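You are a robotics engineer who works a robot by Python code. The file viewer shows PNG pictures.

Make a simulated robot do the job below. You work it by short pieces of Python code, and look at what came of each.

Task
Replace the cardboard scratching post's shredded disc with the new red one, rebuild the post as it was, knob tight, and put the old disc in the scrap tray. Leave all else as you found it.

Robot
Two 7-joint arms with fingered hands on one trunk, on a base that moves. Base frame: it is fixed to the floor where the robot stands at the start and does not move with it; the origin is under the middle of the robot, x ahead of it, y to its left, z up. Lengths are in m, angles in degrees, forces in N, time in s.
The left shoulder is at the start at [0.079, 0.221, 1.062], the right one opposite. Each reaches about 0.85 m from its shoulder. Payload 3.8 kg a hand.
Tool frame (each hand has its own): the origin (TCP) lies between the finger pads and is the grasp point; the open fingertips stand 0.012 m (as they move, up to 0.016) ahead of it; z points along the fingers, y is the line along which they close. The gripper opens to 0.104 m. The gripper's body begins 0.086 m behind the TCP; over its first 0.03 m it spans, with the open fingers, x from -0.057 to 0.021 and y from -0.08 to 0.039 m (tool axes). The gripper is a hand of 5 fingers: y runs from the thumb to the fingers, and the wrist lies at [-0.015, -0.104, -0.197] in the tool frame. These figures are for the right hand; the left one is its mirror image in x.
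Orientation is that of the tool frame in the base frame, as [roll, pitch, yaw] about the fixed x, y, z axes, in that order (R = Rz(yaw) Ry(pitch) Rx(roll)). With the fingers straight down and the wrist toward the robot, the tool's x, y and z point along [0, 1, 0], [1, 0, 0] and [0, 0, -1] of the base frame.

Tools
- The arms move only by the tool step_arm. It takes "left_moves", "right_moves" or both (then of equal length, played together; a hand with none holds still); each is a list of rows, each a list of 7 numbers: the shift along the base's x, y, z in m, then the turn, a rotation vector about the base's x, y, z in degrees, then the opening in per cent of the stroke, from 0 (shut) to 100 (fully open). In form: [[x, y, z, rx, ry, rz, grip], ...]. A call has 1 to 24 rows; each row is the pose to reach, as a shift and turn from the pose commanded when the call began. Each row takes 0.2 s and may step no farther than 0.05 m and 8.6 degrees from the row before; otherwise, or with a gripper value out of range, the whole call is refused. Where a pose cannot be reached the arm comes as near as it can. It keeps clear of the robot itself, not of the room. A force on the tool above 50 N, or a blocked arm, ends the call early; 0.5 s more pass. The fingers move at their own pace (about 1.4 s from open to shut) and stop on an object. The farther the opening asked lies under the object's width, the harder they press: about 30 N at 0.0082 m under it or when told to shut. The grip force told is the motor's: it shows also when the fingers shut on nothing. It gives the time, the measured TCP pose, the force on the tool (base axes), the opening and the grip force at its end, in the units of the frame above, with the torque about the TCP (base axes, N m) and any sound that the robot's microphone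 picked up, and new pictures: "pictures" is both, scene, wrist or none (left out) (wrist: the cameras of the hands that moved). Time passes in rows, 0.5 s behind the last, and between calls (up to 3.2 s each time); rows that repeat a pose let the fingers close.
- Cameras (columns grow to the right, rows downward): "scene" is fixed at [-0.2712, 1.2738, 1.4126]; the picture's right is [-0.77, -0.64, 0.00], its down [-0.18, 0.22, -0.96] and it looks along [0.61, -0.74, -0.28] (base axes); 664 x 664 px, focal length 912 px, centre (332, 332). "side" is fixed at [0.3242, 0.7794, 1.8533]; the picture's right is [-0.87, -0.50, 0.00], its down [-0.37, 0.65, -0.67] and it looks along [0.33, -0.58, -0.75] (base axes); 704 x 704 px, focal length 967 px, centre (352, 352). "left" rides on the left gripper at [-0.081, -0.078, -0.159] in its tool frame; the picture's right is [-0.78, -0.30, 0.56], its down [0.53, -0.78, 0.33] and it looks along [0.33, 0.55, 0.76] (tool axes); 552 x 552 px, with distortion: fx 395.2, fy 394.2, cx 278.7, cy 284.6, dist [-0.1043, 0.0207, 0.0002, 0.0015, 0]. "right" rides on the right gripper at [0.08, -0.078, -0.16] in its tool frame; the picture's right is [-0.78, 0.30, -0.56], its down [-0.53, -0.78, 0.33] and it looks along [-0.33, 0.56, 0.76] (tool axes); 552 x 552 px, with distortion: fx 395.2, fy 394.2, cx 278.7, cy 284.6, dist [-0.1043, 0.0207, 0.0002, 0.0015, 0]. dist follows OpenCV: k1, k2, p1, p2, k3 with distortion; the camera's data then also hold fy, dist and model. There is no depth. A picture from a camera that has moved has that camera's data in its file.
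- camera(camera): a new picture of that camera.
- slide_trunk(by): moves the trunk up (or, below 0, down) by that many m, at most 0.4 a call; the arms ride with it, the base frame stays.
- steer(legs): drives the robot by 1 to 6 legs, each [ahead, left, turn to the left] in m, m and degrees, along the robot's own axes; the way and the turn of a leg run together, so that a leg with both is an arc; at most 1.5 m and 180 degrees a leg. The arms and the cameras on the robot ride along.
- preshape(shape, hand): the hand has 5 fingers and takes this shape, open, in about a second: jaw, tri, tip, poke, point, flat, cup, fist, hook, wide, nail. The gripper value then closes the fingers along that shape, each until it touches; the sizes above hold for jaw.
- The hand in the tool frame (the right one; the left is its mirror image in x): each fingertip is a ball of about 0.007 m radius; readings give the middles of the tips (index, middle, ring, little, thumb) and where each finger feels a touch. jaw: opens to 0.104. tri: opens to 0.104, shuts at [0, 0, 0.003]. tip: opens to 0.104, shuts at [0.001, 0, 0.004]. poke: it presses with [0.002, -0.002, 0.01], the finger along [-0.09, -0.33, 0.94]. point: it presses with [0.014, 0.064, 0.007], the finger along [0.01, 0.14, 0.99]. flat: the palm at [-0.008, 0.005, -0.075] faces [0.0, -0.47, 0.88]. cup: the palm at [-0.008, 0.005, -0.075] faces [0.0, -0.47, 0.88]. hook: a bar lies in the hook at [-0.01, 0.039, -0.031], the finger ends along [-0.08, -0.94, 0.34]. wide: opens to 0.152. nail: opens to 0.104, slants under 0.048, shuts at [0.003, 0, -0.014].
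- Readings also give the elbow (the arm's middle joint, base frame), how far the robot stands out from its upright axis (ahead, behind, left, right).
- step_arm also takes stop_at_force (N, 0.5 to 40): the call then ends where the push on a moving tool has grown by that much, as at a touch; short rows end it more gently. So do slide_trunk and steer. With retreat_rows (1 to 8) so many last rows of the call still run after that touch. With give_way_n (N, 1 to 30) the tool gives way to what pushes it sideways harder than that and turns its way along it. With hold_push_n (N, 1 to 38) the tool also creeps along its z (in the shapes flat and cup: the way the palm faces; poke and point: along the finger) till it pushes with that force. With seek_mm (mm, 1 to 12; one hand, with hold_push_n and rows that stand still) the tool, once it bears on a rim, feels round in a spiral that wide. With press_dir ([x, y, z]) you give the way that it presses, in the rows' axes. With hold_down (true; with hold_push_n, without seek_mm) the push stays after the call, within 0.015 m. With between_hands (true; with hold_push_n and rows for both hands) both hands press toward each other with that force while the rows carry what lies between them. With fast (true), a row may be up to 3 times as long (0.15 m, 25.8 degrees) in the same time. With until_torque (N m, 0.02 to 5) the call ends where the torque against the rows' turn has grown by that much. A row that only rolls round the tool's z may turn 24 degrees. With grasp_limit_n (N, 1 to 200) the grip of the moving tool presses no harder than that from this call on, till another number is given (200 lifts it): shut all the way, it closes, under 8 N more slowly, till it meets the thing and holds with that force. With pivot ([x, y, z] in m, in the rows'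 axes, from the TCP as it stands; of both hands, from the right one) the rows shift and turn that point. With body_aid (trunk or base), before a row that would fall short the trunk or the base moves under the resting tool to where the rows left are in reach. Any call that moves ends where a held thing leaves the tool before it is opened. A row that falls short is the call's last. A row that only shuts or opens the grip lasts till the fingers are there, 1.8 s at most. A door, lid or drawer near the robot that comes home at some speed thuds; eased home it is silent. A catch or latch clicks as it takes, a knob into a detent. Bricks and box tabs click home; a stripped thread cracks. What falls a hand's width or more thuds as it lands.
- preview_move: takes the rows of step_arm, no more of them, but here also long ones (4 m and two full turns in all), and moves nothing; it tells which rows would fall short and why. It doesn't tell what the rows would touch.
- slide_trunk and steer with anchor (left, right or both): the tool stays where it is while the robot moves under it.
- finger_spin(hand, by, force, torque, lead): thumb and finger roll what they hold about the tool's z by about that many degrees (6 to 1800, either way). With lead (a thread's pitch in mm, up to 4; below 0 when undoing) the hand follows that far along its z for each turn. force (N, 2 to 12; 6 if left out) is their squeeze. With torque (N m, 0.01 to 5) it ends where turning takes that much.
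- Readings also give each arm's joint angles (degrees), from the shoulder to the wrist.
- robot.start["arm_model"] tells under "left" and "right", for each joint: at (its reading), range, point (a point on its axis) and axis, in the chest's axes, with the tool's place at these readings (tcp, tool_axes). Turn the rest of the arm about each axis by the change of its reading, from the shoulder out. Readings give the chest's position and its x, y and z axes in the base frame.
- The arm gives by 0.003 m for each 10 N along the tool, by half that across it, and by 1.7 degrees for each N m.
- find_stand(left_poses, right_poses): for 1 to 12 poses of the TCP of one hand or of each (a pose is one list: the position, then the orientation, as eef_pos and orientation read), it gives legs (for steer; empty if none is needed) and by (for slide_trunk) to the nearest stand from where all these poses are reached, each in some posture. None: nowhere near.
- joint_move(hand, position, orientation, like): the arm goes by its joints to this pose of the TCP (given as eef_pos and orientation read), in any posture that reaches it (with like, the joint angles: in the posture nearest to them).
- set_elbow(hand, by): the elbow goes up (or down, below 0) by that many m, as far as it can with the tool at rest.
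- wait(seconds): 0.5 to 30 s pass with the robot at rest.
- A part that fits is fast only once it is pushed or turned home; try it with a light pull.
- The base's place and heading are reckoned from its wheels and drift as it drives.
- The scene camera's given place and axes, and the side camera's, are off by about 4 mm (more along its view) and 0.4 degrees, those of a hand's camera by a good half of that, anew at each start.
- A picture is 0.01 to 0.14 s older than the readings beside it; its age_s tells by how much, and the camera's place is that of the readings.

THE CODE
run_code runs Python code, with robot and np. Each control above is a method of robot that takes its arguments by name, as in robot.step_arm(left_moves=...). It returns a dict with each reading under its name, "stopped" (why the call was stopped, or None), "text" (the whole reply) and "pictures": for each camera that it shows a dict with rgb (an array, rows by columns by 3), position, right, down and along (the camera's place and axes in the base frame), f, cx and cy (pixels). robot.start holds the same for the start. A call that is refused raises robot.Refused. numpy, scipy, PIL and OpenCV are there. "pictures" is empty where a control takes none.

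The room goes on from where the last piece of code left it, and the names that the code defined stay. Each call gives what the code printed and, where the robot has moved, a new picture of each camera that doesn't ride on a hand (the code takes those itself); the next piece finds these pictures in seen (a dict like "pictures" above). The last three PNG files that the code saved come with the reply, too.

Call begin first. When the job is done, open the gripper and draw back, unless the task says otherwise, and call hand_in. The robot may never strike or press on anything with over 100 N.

Request:
begin()

```text
The code runs in /workdir/runs/start0.
t: 0.0
left_eef_pos: [0.5454, 0.2515, 1.0483]
left_orientation: [179.9, 0.0, 89.9]
left_wrist_force: [0.8, -0.5, -0.8]
left_torque: [-0.02, -0.01, -0.01]
left_grip_width: 0.1038
left_finger_force: 0.0
left_shape: jaw
left_fingertips: [[-0.0062, 0.0579, 0.0031], [0.0115, 0.0581, 0.0041], [0.0276, 0.0601, 0.0], [0.0432, 0.0566, -0.0192], [0.0001, -0.059, 0.0016]]
left_joint angles: [78.1, 41.9, -21.8, 109.1, 52.2, -114.0, 31.7]
left_elbow: [0.2925, 0.4089, 0.9904]
right_eef_pos: [0.5106, -0.2483, 1.0621]
right_orientation: [179.9, 0.0, 90.0]
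right_wrist_force: [-0.3, 0.8, -0.1]
right_torque: [-0.02, 0.01, -0.01]
right_grip_width: 0.1037
right_finger_force: 0.0
right_shape: jaw
right_fingertips: [[0.0063, 0.0578, 0.0028], [-0.0111, 0.0595, 0.0047], [-0.0282, 0.0588, -0.0004], [-0.0426, 0.0567, -0.0195], [0.0002, -0.0588, 0.0014]]
right_joint angles: [2.2, 123.8, 34.8, 115.1, 102.9, -64.4, 45.3]
right_elbow: [0.1389, -0.4536, 1.2289]
trunk travel left (down, up): [-0.15, 0.306]
robot x, y, heading: [0.0008, 0.0001, 0.0]
stands out: [0.622, 0.316, 0.487, 0.534]
chest position: [0.0401, -0.0012, 1.0699]
chest axes: [[0.97, 0.0, -0.243], [0.0, 1.0, 0.0], [0.243, 0.0, 0.97]]
at 0 s; pictures: scene, side
```

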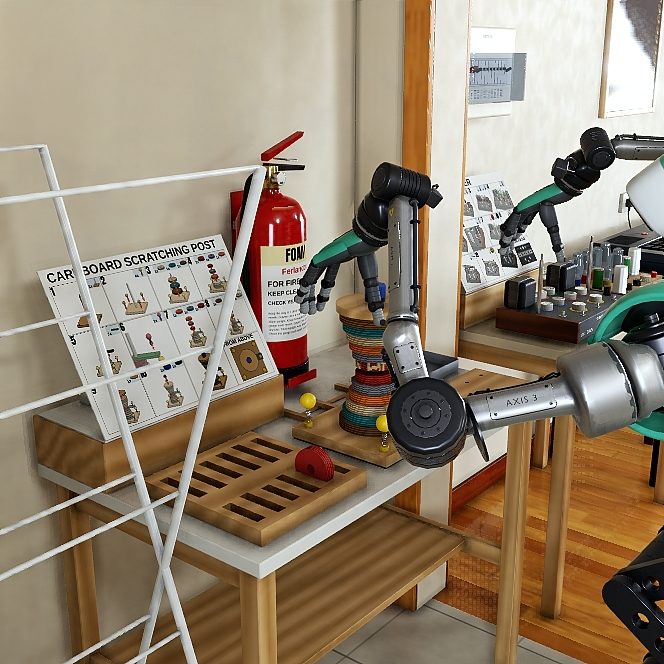

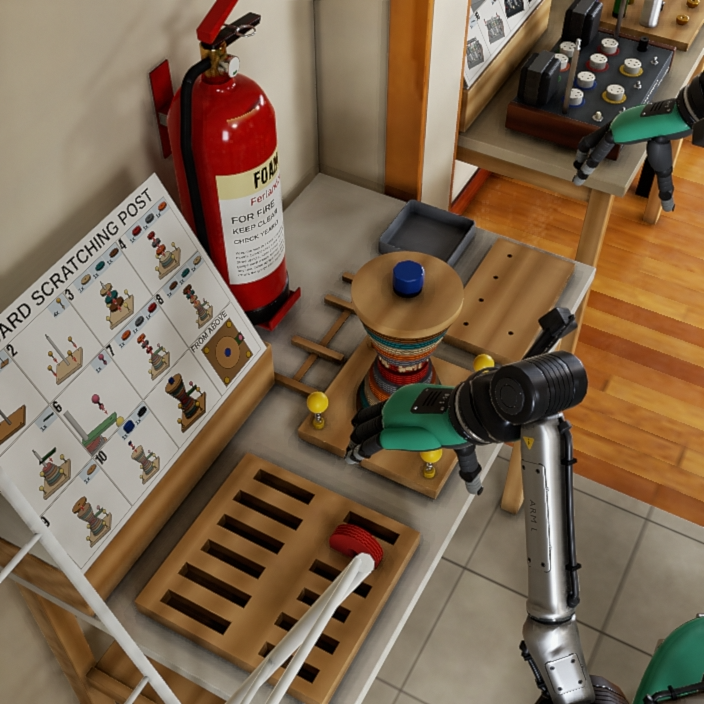

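```python
from PIL import Image
import cv2, json
print(robot.start.keys())
print(robot.start['arm_model'])
def save(p,name,crop=None,scale=1):
    im=Image.fromarray(p['rgb'] if isinstance(p,dict) else p)
    if crop: im=im.crop(crop)
    if scale!=1: im=im.resize((int(im.width*scale),int(im.height*scale)),Image.LANCZOS)
    im.save(name)
P={}
for c in ['scene','side','left','right']:
    r=robot.camera(camera=c)
    P[c]=r['pictures'][c]
    print(c,{k:v for k,v in P[c].items() if k!='rgb'})
save(P['left'],'l.png',scale=1.7);save(P['right'],'r.png',scale=1.7)
save(P['scene'],'s.png',(20,220,300,460),4)
```

```text
dict_keys(['stopped', 'text', 't', 'left_eef_pos', 'left_orientation', 'left_wrist_force', 'left_torque', 'left_grip_width', 'left_finger_force', 'left_shape', 'left_fingertips', 'left_joint angles', 'left_elbow', 'right_eef_pos', 'right_orientation', 'right_wrist_force', 'right_torque', 'right_grip_width', 'right_finger_force', 'right_shape', 'right_fingertips', 'right_joint angles', 'right_elbow', 'trunk travel left (down, up)', 'robot x, y, heading', 'stands out', 'chest position', 'chest axes', 'pictures', 'arm_model'])
{'left': {'at': [78.09, 41.93, -21.8, 109.11, 52.17, -114.04, 31.74], 'range': [[-66.0, 170.0], [-23.0, 147.0], [-147.0, 147.0], [2.0, 144.0], [-164.0, 164.0], [-115.0, 115.0], [-172.0, 172.0]], 'point': [[0.0396, 0.1521, 0.0002], [0.0396, 0.2211, 0.0002], [0.1034, 0.2796, -0.0132], [0.2651, 0.4081, -0.0192], [0.3077, 0.3737, 0.0751], [0.346, 0.2667, 0.267], [0.3888, 0.2667, 0.2324]], 'axis': [[0.0, -1.0, 0.0], [0.2061, 0.0, 0.9785], [-0.728, -0.6682, 0.1533], [0.5305, -0.6908, -0.4913], [-0.1719, 0.4798, -0.8604], [-0.3303, -0.8509, -0.4086], [-0.7776, -0.0002, 0.6288]], 'slides': [False, False, False, False, False, False, False], 'tcp':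 [0.4952, 0.2517, 0.101], 'tool_axes': [[-0.0007, 1.0, -0.0006], [0.9701, 0.0008, 0.2426], [0.2426, -0.0004, -0.9701]]}, 'right': {'at': [2.2, 123.76, 34.8, 115.15, 102.91, -64.37, 45.25], 'range': [[-66.0, 170.0], [-23.0, 147.0], [-147.0, 147.0], [2.0, 144.0], [-164.0, 164.0], [-115.0, 115.0], [-172.0, 172.0]], 'point': [[0.0396, -0.1521, 0.0002], [0.0396, -0.2211, 0.0002], [0.0378, -0.2939, 0.0488], [0.0571, -0.4545, 0.1773], [0.1438, -0.4056, 0.2218], [0.3078, -0.2627, 0.2713], [0.3505, -0.2627, 0.2367]], 'axis': [[0.0, -1.0, 0.0], [-0.9993, 0.0, -0.0386], [-0.0215, -0.8314, 0.5553], [-0.5966, 0.4563, 0.6602], [0.7353, 0.6404, 0.2219], [0.4466, -0.7041, 0.552], [0.7777, 0.0004, -0.6287]], 'slides': [False, False, False, False, False, False, False], 'tcp': [0.457, -0.2476, 0.1053], 'tool_axes': [[-0.0002, 1.0, 0.0004], [0.9701, 0.0001, 0.2427], [0.2427, 0.0005, -0.9701]]}}
scene {'position': array([-0.2712,  1.2738,  1.4126]), 'right': array([-0.7689, -0.6393,  0.    ]), 'down': array([-0.1809,  0.2176, -0.9591]), 'along': array([ 0.6132, -0.7375, -0.283 ]), 'f': 912.2, 'cx': 332.0, 'cy': 332.0, 'age_s': 0.025}
side {'position': array([0.3242, 0.7794, 1.8533]), 'right': array([-0.8672, -0.498 ,  0.    ]), 'down': array([-0.3719,  0.6475, -0.6652]), 'along': array([ 0.3312, -0.5768, -0.7467]), 'f': 967.1, 'cx': 352.0, 'cy': 352.0, 'age_s': 0.053}
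left {'position': array([0.4676, 0.1708, 1.2095]), 'right': array([-0.2943, -0.777 , -0.5564]), 'down': array([-0.778 ,  0.5329, -0.3327]), 'along': array([ 0.5551,  0.3349, -0.7614]), 'f': 395.2, 'cx': 278.7, 'cy': 284.6, 'fy': 394.2, 'dist': array([-0.1043,  0.0207,  0.0002,  0.0015,  0.    ]), 'model': 'radial', 'age_s': 0.043}
right {'position': array([ 0.4335, -0.1676,  1.2232]), 'right': array([ 0.2972, -0.775 ,  0.5575]), 'down': array([-0.7768, -0.5359, -0.3308]), 'along': array([ 0.5553, -0.3348, -0.7613]), 'f': 395.2, 'cx': 278.7, 'cy': 284.6, 'fy': 394.2, 'dist': array([-0.1043,  0.0207,  0.0002,  0.0015,  0.    ]), 'model': 'radial', 'age_s': 0.04}
at 0 s; pictures: l.png, r.png, s.png
```

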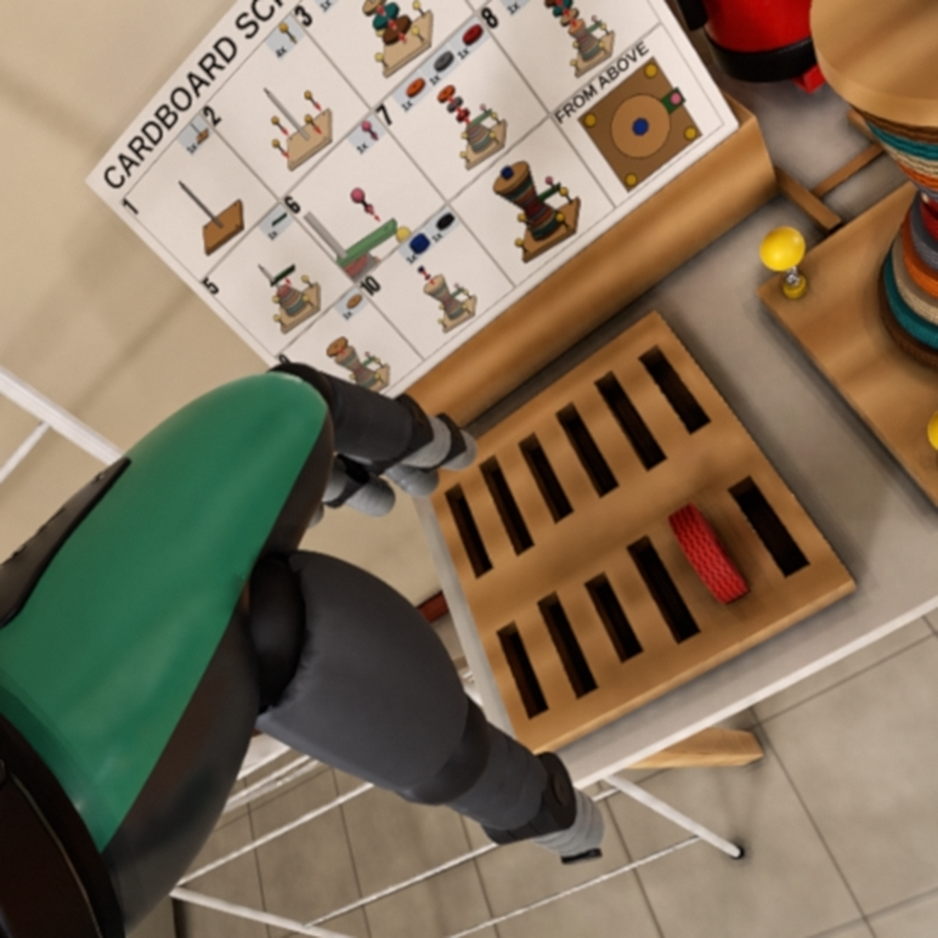

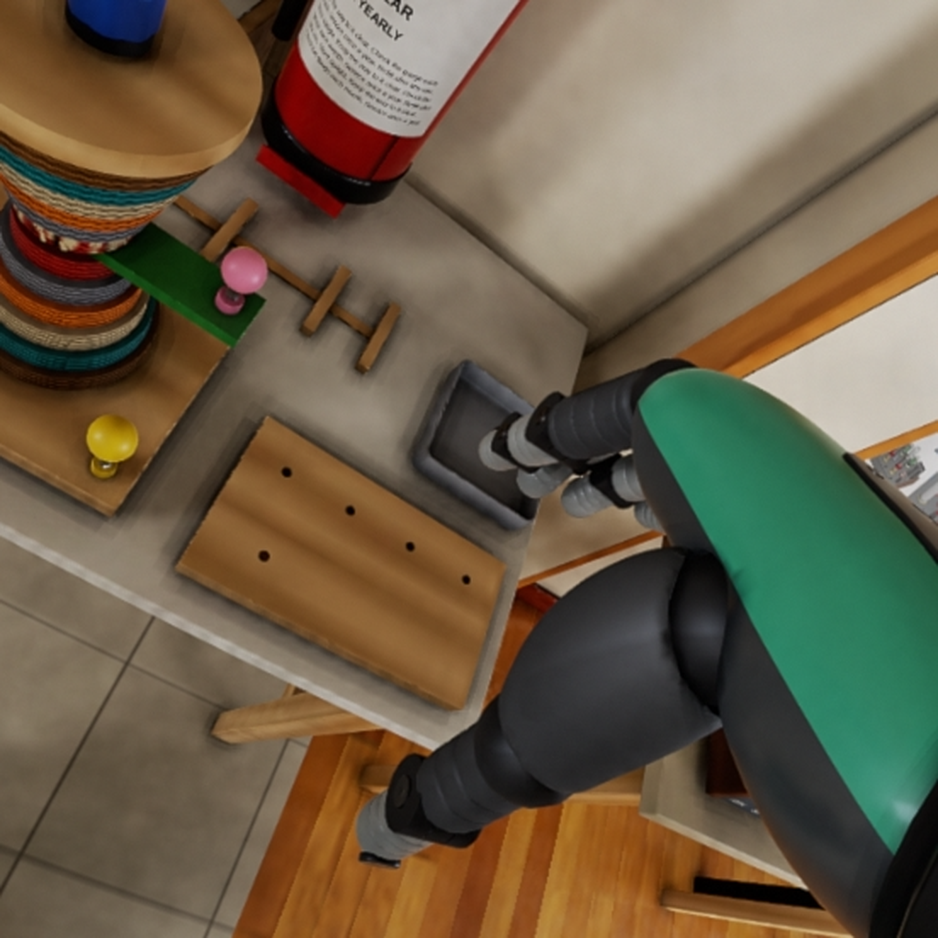

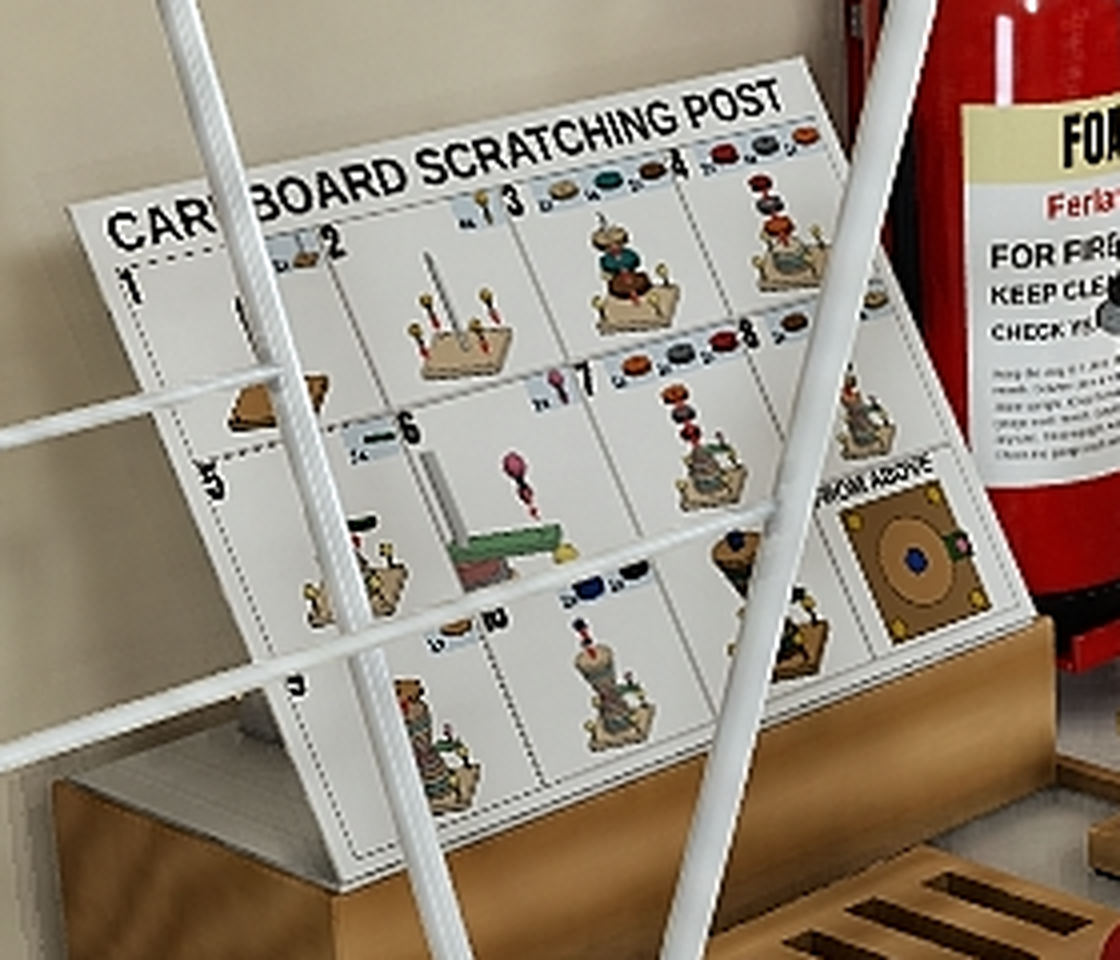

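```python
save(P['scene'],'a.png',(280,270,470,480),5)
save(P['side'],'b.png',(270,180,600,510),3.2)
save(P['right'],'c.png',(0,0,240,320),3.5)
```

```text
at 0 s; pictures: a.png, b.png, c.png
```

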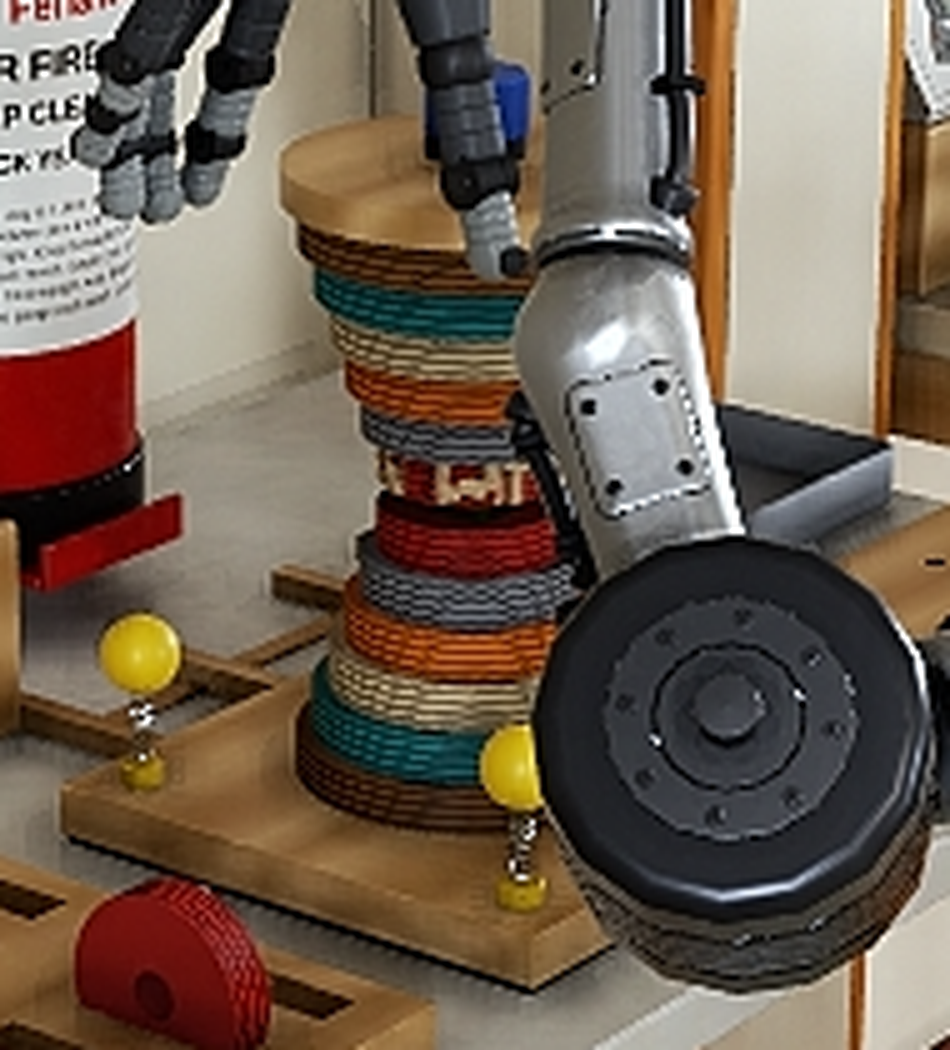

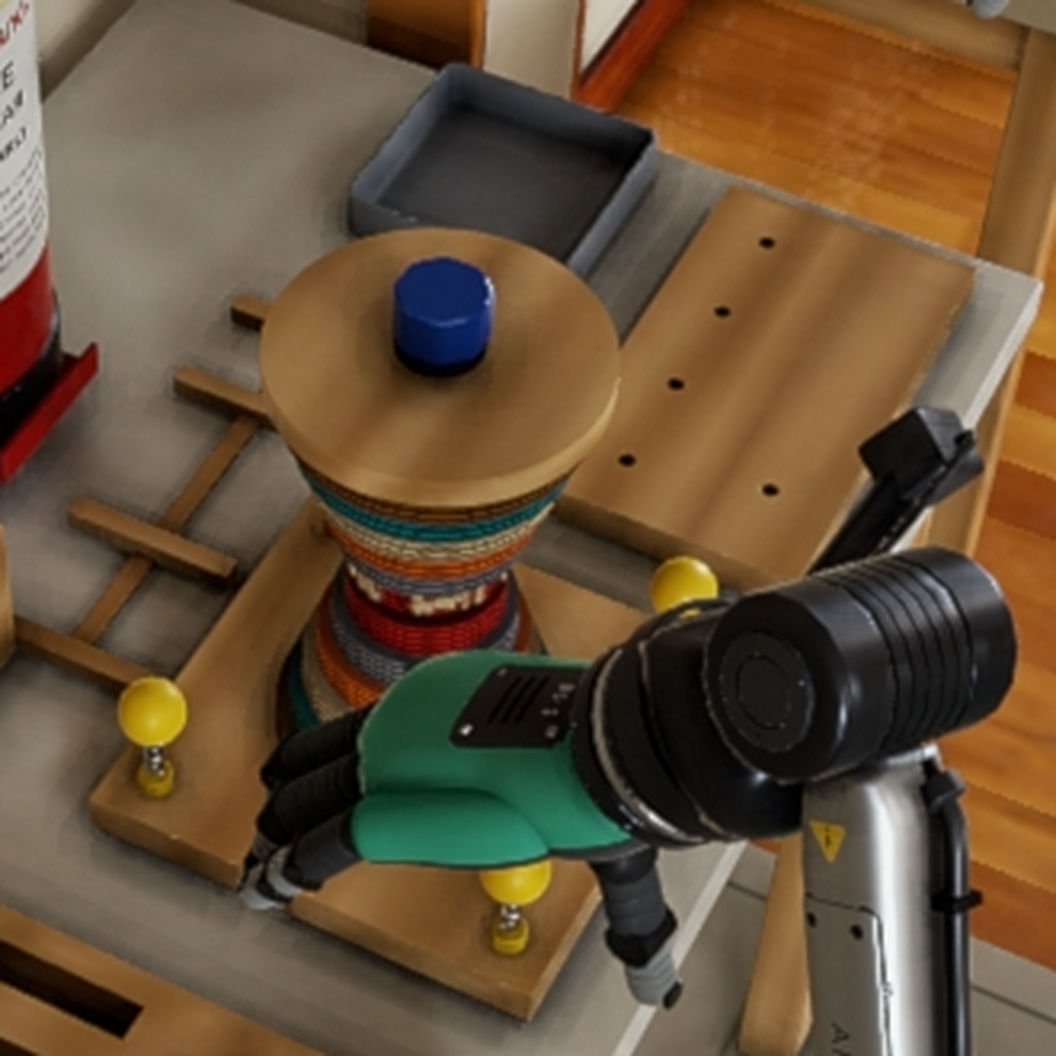

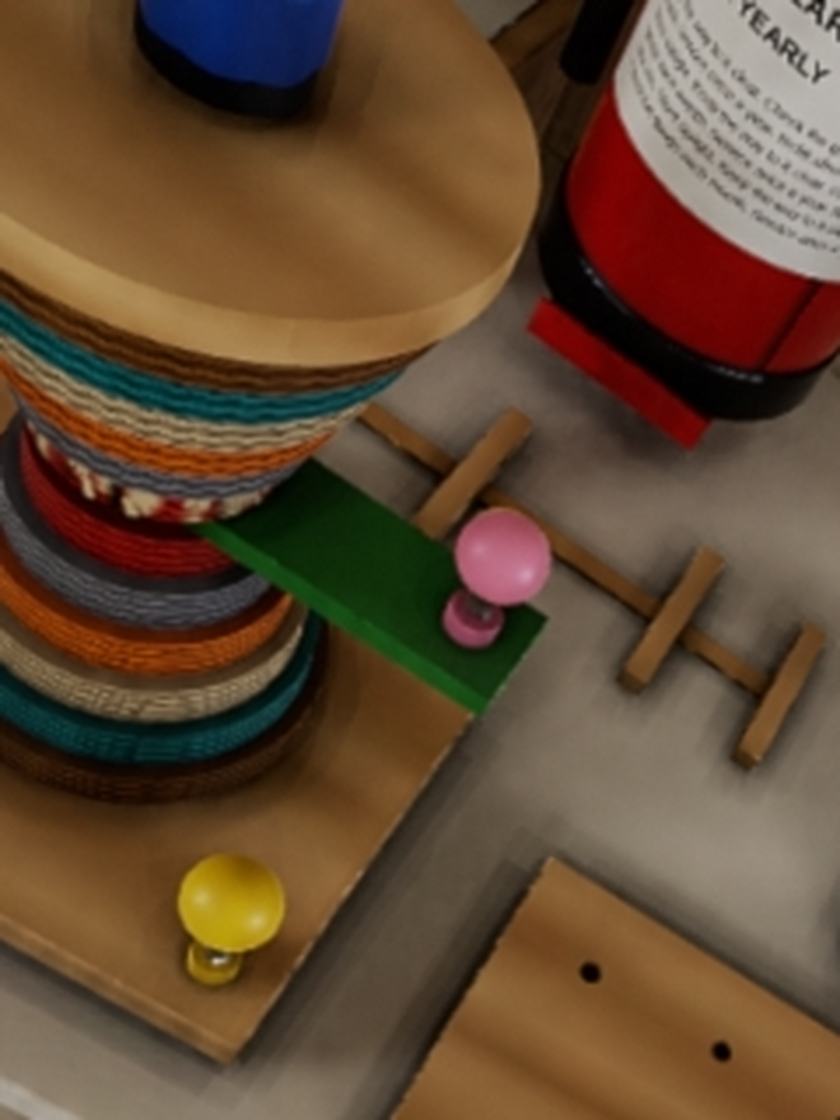

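```python
from scipy.spatial.transform import Rotation as Rot
from scipy.optimize import least_squares
np.set_printoptions(precision=4,suppress=True,linewidth=150)
def Kof(p):
    return np.array([[p['f'],0,p['cx']],[0,p.get('fy',p['f']),p['cy']],[0,0,1.]])
def Rof(p): return np.array([p['right'],p['down'],p['along']],float)
def proj(p,X):
    X=np.atleast_2d(np.array(X,float)); c=(X-p['position'])@Rof(p).T
    d=np.array(p.get('dist',np.zeros(5)),float)
    x=c[:,0]/c[:,2];y=c[:,1]/c[:,2];r2=x*x+y*y
    k=1+d[0]*r2+d[1]*r2*r2
    xd=x*k+2*d[2]*x*y+d[3]*(r2+2*x*x); yd=y*k+d[2]*(r2+2*y*y)+2*d[3]*x*y
    return np.stack([p['f']*xd+p['cx'],p.get('fy',p['f'])*yd+p['cy']],1)
def ray(p,uv):
    d=np.array(p.get('dist',np.zeros(5)),float)
    n=cv2.undistortPointsIter(np.array(uv,float).reshape(-1,1,2),Kof(p),d,None,None,(3,50,1e-9)).reshape(-1,2)[0]
    v=np.array([n[0],n[1],1])@Rof(p); return v/np.linalg.norm(v)
def onz(p,uv,z):
    v=ray(p,uv); return p['position']+v*(z-p['position'][2])/v[2]
def tri(*obs):
    A=np.zeros((3,3));b=np.zeros(3)
    for p,uv in obs:
        v=ray(p,uv);M=np.eye(3)-np.outer(v,v);A+=M;b+=M@p['position']
    X=np.linalg.solve(A,b)
    return X,[np.round(proj(p,X)[0]-uv,1).tolist() for p,uv in obs]
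# yellow balls
print('ball far-left',tri((P['scene'],(308,400.5)),(P['side'],(317.5,402.5)),(P['left'],(783/1.7,249/1.7))))
print('ball near right',tri((P['side'],(484,363)),(P['right'],(112/1.7,438/1.7))))
print('knob top',tri((P['side'],(408.5,271)),(P['scene'],(376,285))))
print('red disc',tri((P['side'],(357,537)),(P['scene'],(316,452)),(P['left'],(708/1.7,550/1.7))))
print('rack corner',tri((P['side'],(421,533)),(P['scene'],(367,471)),(P['left'],(855/1.7,583/1.7))))
print('rack corner',tri((P['side'],(250,452)),(P['scene'],(251,431)),(P['left'],(657/1.7,311/1.7))))
print('hole board',tri((P['side'],(270+627/3.2,180+460/3.2)),(P['right'],(287/1.7,471/1.7))))
print('hole board',tri((P['side'],(270+767/3.2,180+242/3.2)),(P['right'],(466/1.7,580/1.7))))
print('hole board',tri((P['side'],(270+770/3.2,180+490/3.2)),(P['right'],(264/1.7,556/1.7))))
print('table corner',tri((P['side'],(270+1040/3.2,180+283/3.2)),(P['right'],(466/1.7,725/1.7))))
```

```text
ball far-left (array([0.7842, 0.0712, 0.804 ]), [[1.2, 1.6], [1.2, -1.3], [-3.8, -0.9]])
ball near right (array([ 0.6153, -0.1129,  0.7969]), [[0.5, 0.5], [0.7, -0.7]])
knob top (array([ 0.6961, -0.0117,  1.0267]), [[1.2, -0.4], [-0.9, 0.3]])
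red disc (array([0.6319, 0.2233, 0.7933]), [[3.1, -1.3], [2.2, 2.5], [-6.9, -3.6]])
rack corner (array([0.576 , 0.1581, 0.755 ]), [[0.8, -1.2], [1.9, 1.0], [-4.4, -1.3]])
rack corner (array([0.8424, 0.1629, 0.7563]), [[-0.3, -1.0], [2.1, 1.7], [-2.9, -0.8]])
hole board (array([ 0.6924, -0.2245,  0.7379]), [[-0.1, -0.1], [-0.1, 0.1]])
hole board (array([ 0.6975, -0.4093,  0.734 ]), [[0.0, 0.0], [-0.0, -0.0]])
hole board (array([ 0.6223, -0.2417,  0.7367]), [[0.3, 0.3], [0.3, -0.4]])
table corner (array([ 0.5675, -0.4435,  0.7462]), [[-4.3, -3.9], [-4.3, 5.9]])
at 0 s; pictures: none, as the robot has not moved
```

```python
print('sheet TR',tri((P['scene'],(221,234)),(P['side'],(155,173))))
print('sheet BR',tri((P['scene'],(279,373)),(P['side'],(268,347)),(P['left'],(738/1.7,125/1.7))))
print('sheet TL',tri((P['scene'],(37,272)),(P['left'],(87/1.7,182/1.7))))
print('dryer top',tri((P['scene'],(259,169)),(P['side'],(365,560))))
print('exting top',tri((P['scene'],(302,132)),(P['side'],(235,0))))
print('exting gauge',tri((P['scene'],(281,178)),(P['side'],(232,66))))
S={'r':robot.start}
CAM={'left':(np.array([-0.081,-0.078,-0.159]),),'right':(np.array([0.08,-0.078,-0.16]),)}
def eul(o): return Rot.from_euler('xyz',o,degrees=True)
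def pose(h,r=None):
    r=r or S['r']; return np.array(r[h+'_eef_pos'],float),eul(r[h+'_orientation'])
CT={}
for h in ['left','right']:
    p,R=pose(h); CT[h]=(R.inv().apply(P[h]['position']-p), R.inv().as_matrix()@Rof(P[h]).T)
    print(h,CT[h])
G={'left':100,'right':100}
def rep(r,h=None):
    hs=[h] if h else ['left','right']
    for h in hs:
        print(h,'t',r.get('t'),'pos',r.get(h+'_eef_pos'),'ori',r.get(h+'_orientation'),'F',r.get(h+'_wrist_force'),'T',r.get(h+'_torque'),'w',r.get(h+'_grip_width'),'ff',r.get(h+'_finger_force'),'q',r.get(h+'_joint angles'),'elb',r.get(h+'_elbow'))
    if r.get('stopped'): print('STOPPED:',r['stopped'])
def mkrows(h,pos=None,R=None,grip=None,step=0.03,astep=6,n=None):
    p0,R0=pose(h)
    d=np.zeros(3) if pos is None else np.array(pos,float)-p0
    rv=np.zeros(3) if R is None else (R*R0.inv()).as_rotvec(degrees=True)
    g=G[h] if grip is None else grip
    N=n or max(1,int(np.ceil(np.linalg.norm(d)/step)),int(np.ceil(np.linalg.norm(rv)/astep)))
    return [list(map(float,np.r_[d*(i+1)/N,rv*(i+1)/N,g])) for i in range(N)]
def step(h,rows,**kw):
    r=robot.step_arm(**{h+'_moves':rows},**kw); S['r']=r; G[h]=rows[-1][6]; return r
def move(h,pos=None,R=None,grip=None,step_=0.03,astep=6,quiet=False,**kw):
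    if pos is None: pos=pose(h)[0]
    if R is None: R=pose(h)[1]
    for it in range(6):
        rows=mkrows(h,pos,R,grip,step_,astep)
        last=len(rows)<=24
        r=step(h,rows[:24],**kw)
        if last or r.get('stopped'): break
    if not quiet: rep(r,h)
    return r
def preview(h,pos,R):
    p0,R0=pose(h)
    row=list(map(float,np.r_[np.array(pos)-p0,(R*R0.inv()).as_rotvec(degrees=True),G[h]]))
    r=robot.preview_move(**{h+'_moves':[row]}); print(r['text']); return r
def cam(c):
    return robot.camera(camera=c)['pictures'][c]
```

```text
sheet TR (array([1.0296, 0.0508, 1.0903]), [[-0.2, 0.0], [0.3, -0.1]])
sheet BR (array([0.8887, 0.0367, 0.8261]), [[1.5, 1.6], [0.3, -0.3], [-3.0, -1.6]])
sheet TL (array([1.038 , 0.4565, 1.0788]), [[0.6, 2.5], [-2.6, -2.2]])
dryer top (array([0.4765, 0.5028, 1.2947]), [[2.5, -0.4], [-4.2, 1.5]])
exting top (array([ 0.9655, -0.0935,  1.2785]), [[-8.8, 1.5], [14.4, -3.9]])
exting gauge (array([ 0.9838, -0.0729,  1.1912]), [[-1.0, 0.2], [1.5, -0.5]])
left (array([-0.0808, -0.0774, -0.1613]), array([[-0.7775,  0.5315,  0.3359],
       [-0.2939, -0.7795,  0.5532],
       [ 0.5559,  0.3313,  0.7624]]))
right (array([ 0.0807, -0.0768, -0.1612]), array([[-0.775 , -0.5359, -0.3348],
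       [ 0.2982, -0.7774,  0.554 ],
       [-0.557 ,  0.3294,  0.7623]]))
at 0 s; pictures: none, as the robot has not moved
```

```python
def lookpose(h,campos,target,R0=None,roll=0):
    if R0 is None: R0=pose(h)[1]
    a0=R0.apply(CT[h][1][:,2]); a=np.array(target,float)-campos; a/=np.linalg.norm(a)
    ax=np.cross(a0,a); ang=np.arctan2(np.linalg.norm(ax),a0@a)
    R=Rot.from_rotvec(a*np.radians(roll))*Rot.from_rotvec(ax/max(1e-9,np.linalg.norm(ax))*ang)*R0
    return np.array(campos,float)-R.apply(CT[h][0]),R
p,R=lookpose('left',[0.66,0.22,1.13],[0.96,0.27,0.93])
print(p,R.as_euler('xyz',degrees=True))
preview('left',p,R)
```

```text
[0.7998 0.266  1.0001] [160.5587   2.5975  77.5889]
every row is in reach
left fingertips at the last pose, as now bent (base frame): [[0.853, 0.249, 1.018], [0.858, 0.266, 1.016], [0.861, 0.282, 1.02], [0.856, 0.3, 1.036], [0.746, 0.277, 0.98]]
at 0 s; pictures: scene, side
```

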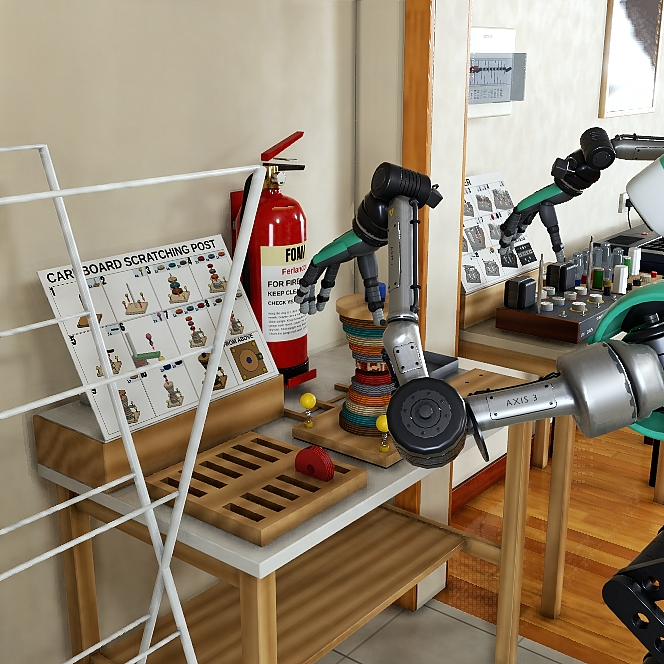

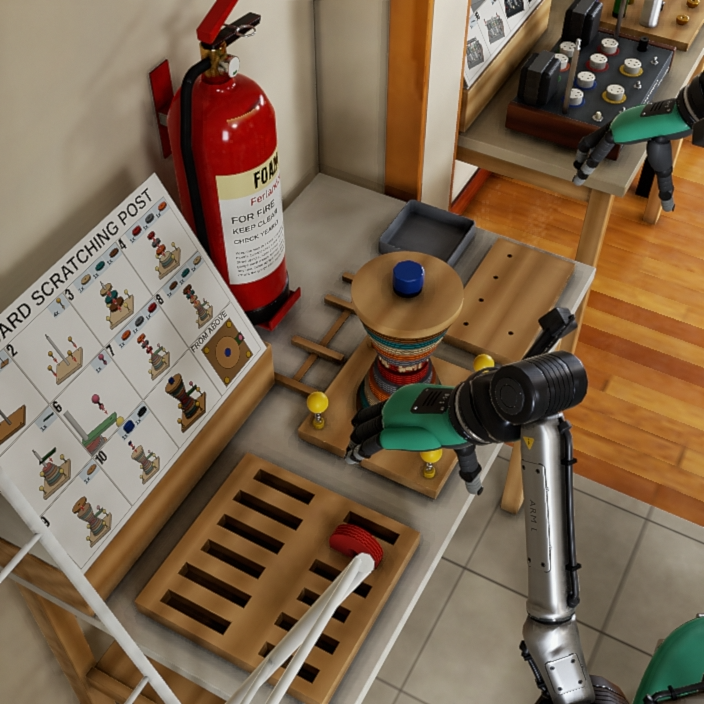

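```python
move('left',[0.65,0.25,1.03],R)
move('left',[0.77,0.26,0.99],R)
L1=cam('left'); save(L1,'a.png',scale=2.2)
```

```text
left t 1.4 pos [0.6511, 0.2508, 1.0294] ori [160.8, 2.7, 77.7] F [-0.3, 1.1, -0.2] T [0.01, 0.04, -0.03] w 0.1038 ff 0.1 q [69.8, 43.1, -20.6, 100.6, 51.1, -80.1, 16.2] elb [0.2764, 0.4117, 0.96]
left t 2.8 pos [0.7717, 0.2574, 0.9909] ori [160.3, 2.6, 77.5] F [0.2, 0.1, 0.4] T [-0.03, 0.01, -0.04] w 0.1038 ff 0.1 q [80.8, 29.8, -27.2, 67.2, 47.0, -65.8, 0.9] elb [0.3271, 0.3527, 0.9837]
at 3 s; pictures: scene, side, a.png
```

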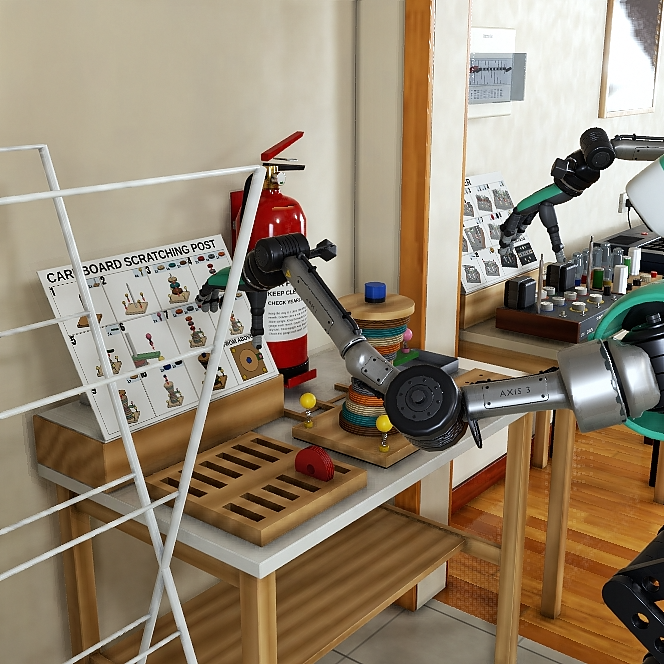

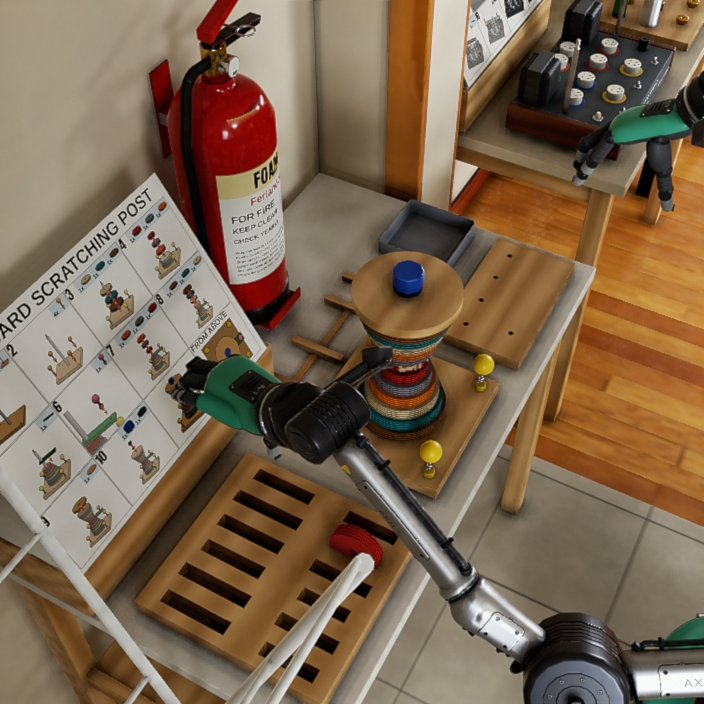

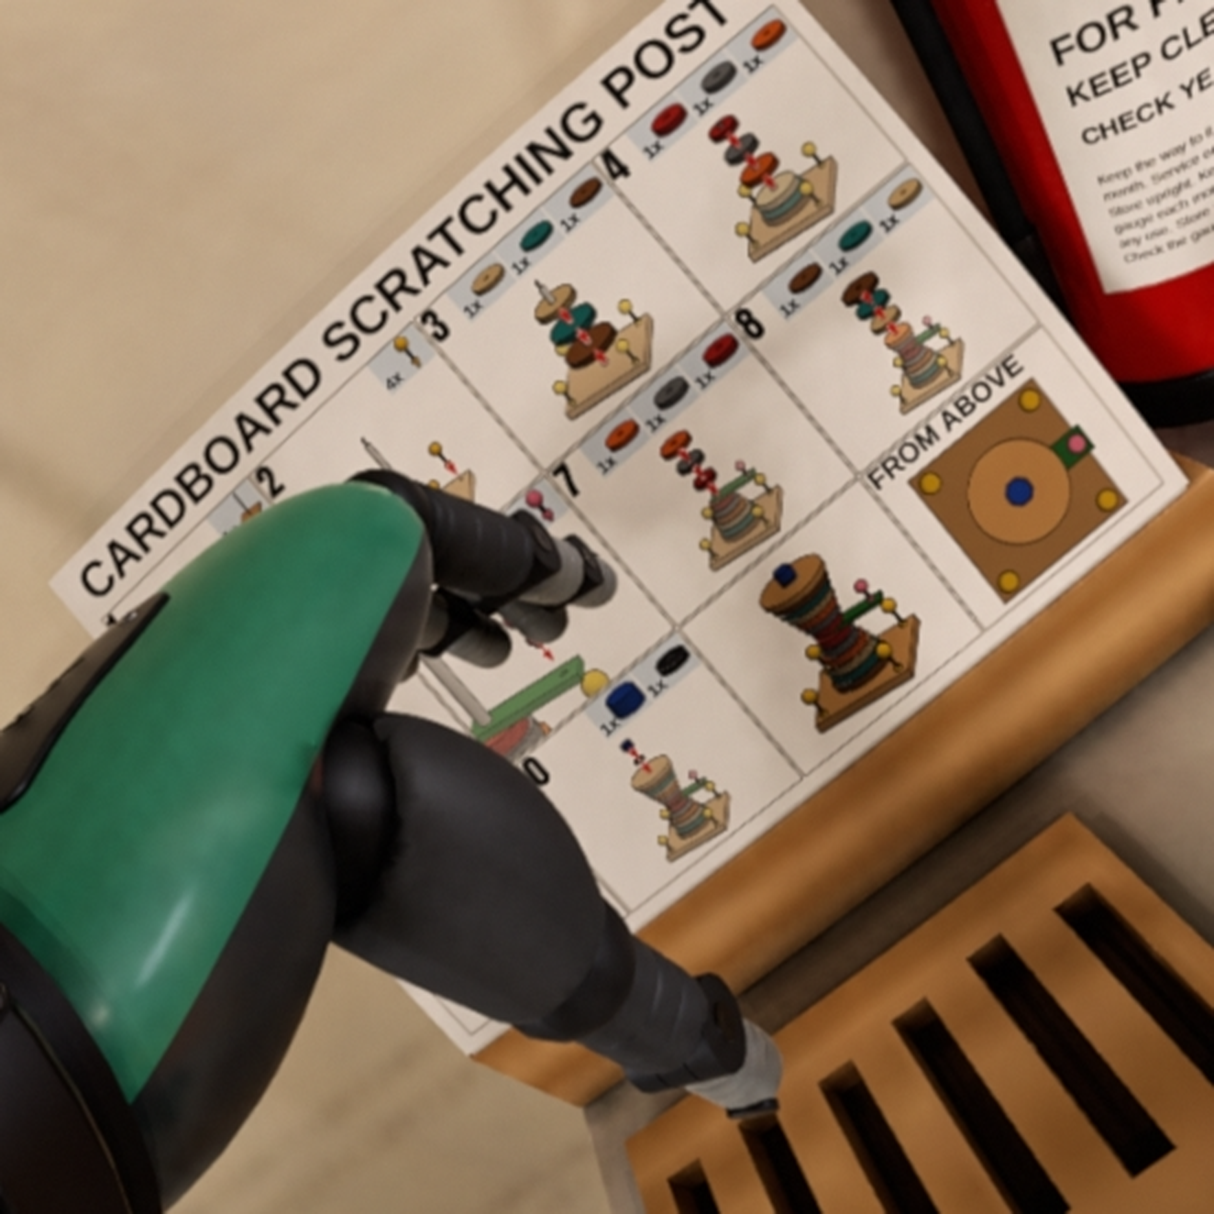

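```python
save(L1,'a.png',(250,280,340,400),9)
pl,Rl=lookpose('left',[0.50,0.20,1.05],[0.696,0.02,0.87])
print(pl,Rl.as_euler('xyz',degrees=True))
preview('left',pl,Rl)
pr,Rr=lookpose('right',[0.47,-0.22,1.05],[0.696,-0.04,0.87])
print(pr,Rr.as_euler('xyz',degrees=True))
preview('right',pr,Rr)
```

```text
[0.6062 0.1092 0.9121] [155.0234  27.1083  41.1637]
every row is in reach
left fingertips at the last pose, as now bent (base frame): [[0.643, 0.074, 0.935], [0.655, 0.082, 0.927], [0.667, 0.094, 0.922], [0.675, 0.116, 0.93], [0.56, 0.143, 0.889]]
[ 0.5838 -0.132   0.9169] [152.2143 -30.7336 133.6131]
every row is in reach
right fingertips at the last pose, as now bent (base frame): [[0.626, -0.1, 0.942], [0.637, -0.11, 0.933], [0.647, -0.123, 0.927], [0.653, -0.145, 0.933], [0.535, -0.156, 0.893]]
at 3 s; pictures: scene, side, a.png
```

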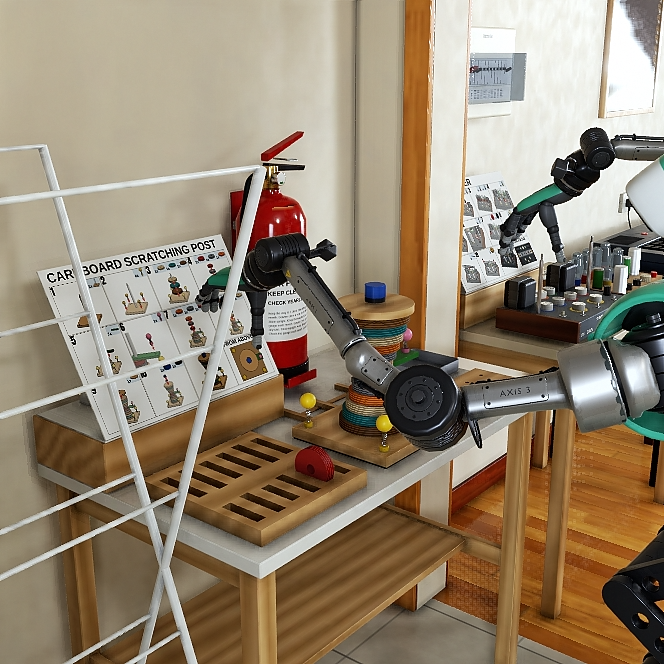

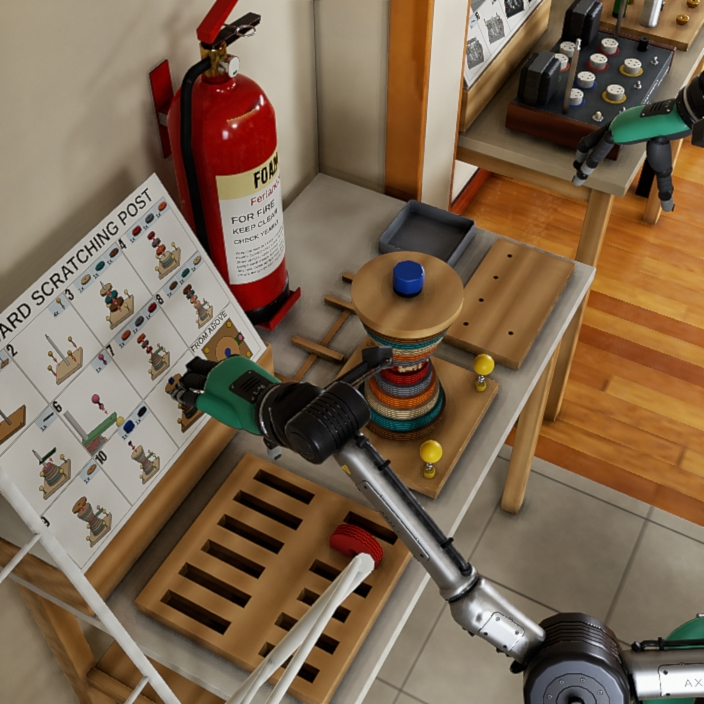

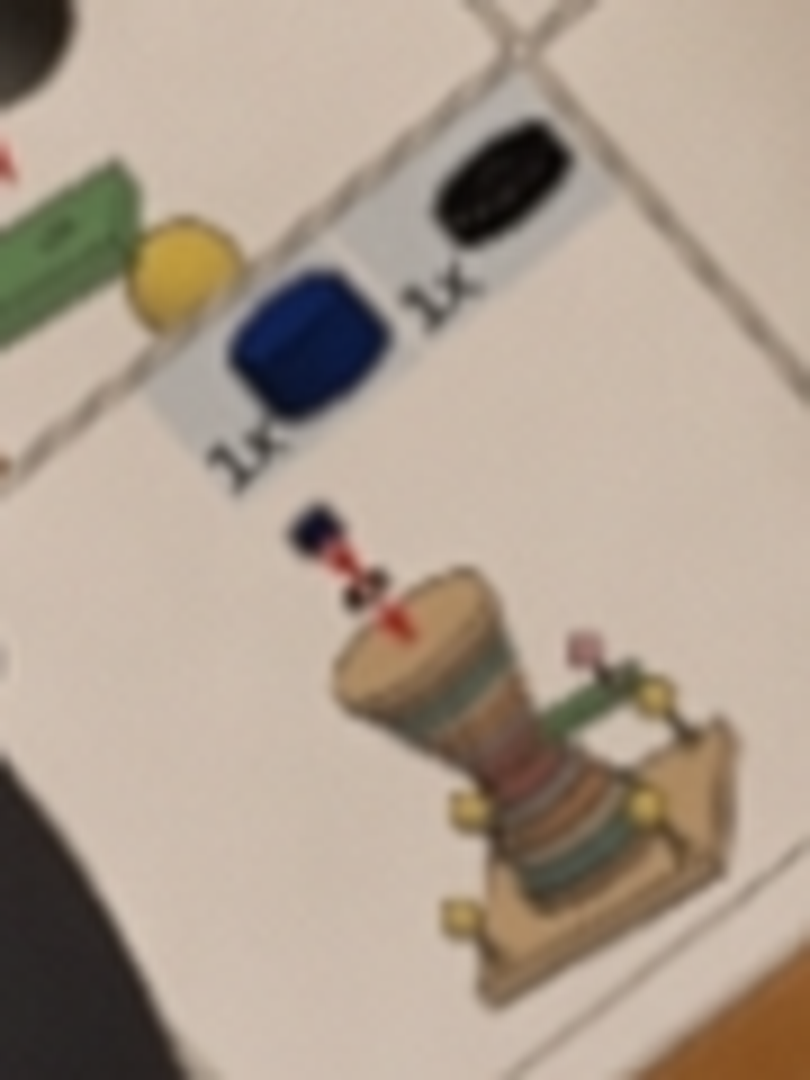

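```python
move('left',[0.62,0.22,0.99])
move('left',[0.59,0.14,0.95],Rl)
move('right',[0.565,-0.16,0.95],Rr)
L2=cam('left');R2=cam('right')
save(L2,'a.png',scale=2);save(R2,'b.png',scale=2)
```

```text
left t 4.5 pos [0.6171, 0.2226, 0.9905] ori [160.2, 2.3, 77.6] F [0.5, -0.1, -0.2] T [-0.05, 0.0, 0.04] w 0.1038 ff 0.0 q [59.6, 46.1, -19.9, 112.8, 47.8, -77.7, 23.5] elb [0.2497, 0.4222, 0.9334]
left t 6.5 pos [0.5901, 0.1381, 0.9513] ori [154.8, 27.5, 40.7] F [0.3, -0.1, 0.1] T [0.01, 0.02, -0.03] w 0.1038 ff 0.1 q [53.5, 35.0, -13.0, 95.1, 87.9, -74.0, -7.7] elb [0.2573, 0.3853, 0.8945]
right t 9.0 pos [0.5651, -0.1577, 0.9506] ori [152.2, -30.6, 133.5] F [0.0, -0.2, -0.3] T [-0.01, -0.01, 0.02] w 0.1039 ff 0.0 q [-51.5, 109.0, 59.9, 105.7, 154.8, -27.1, -32.5] elb [0.1936, -0.4902, 1.0976]
at 9 s; pictures: scene, side, a.png, b.png
```

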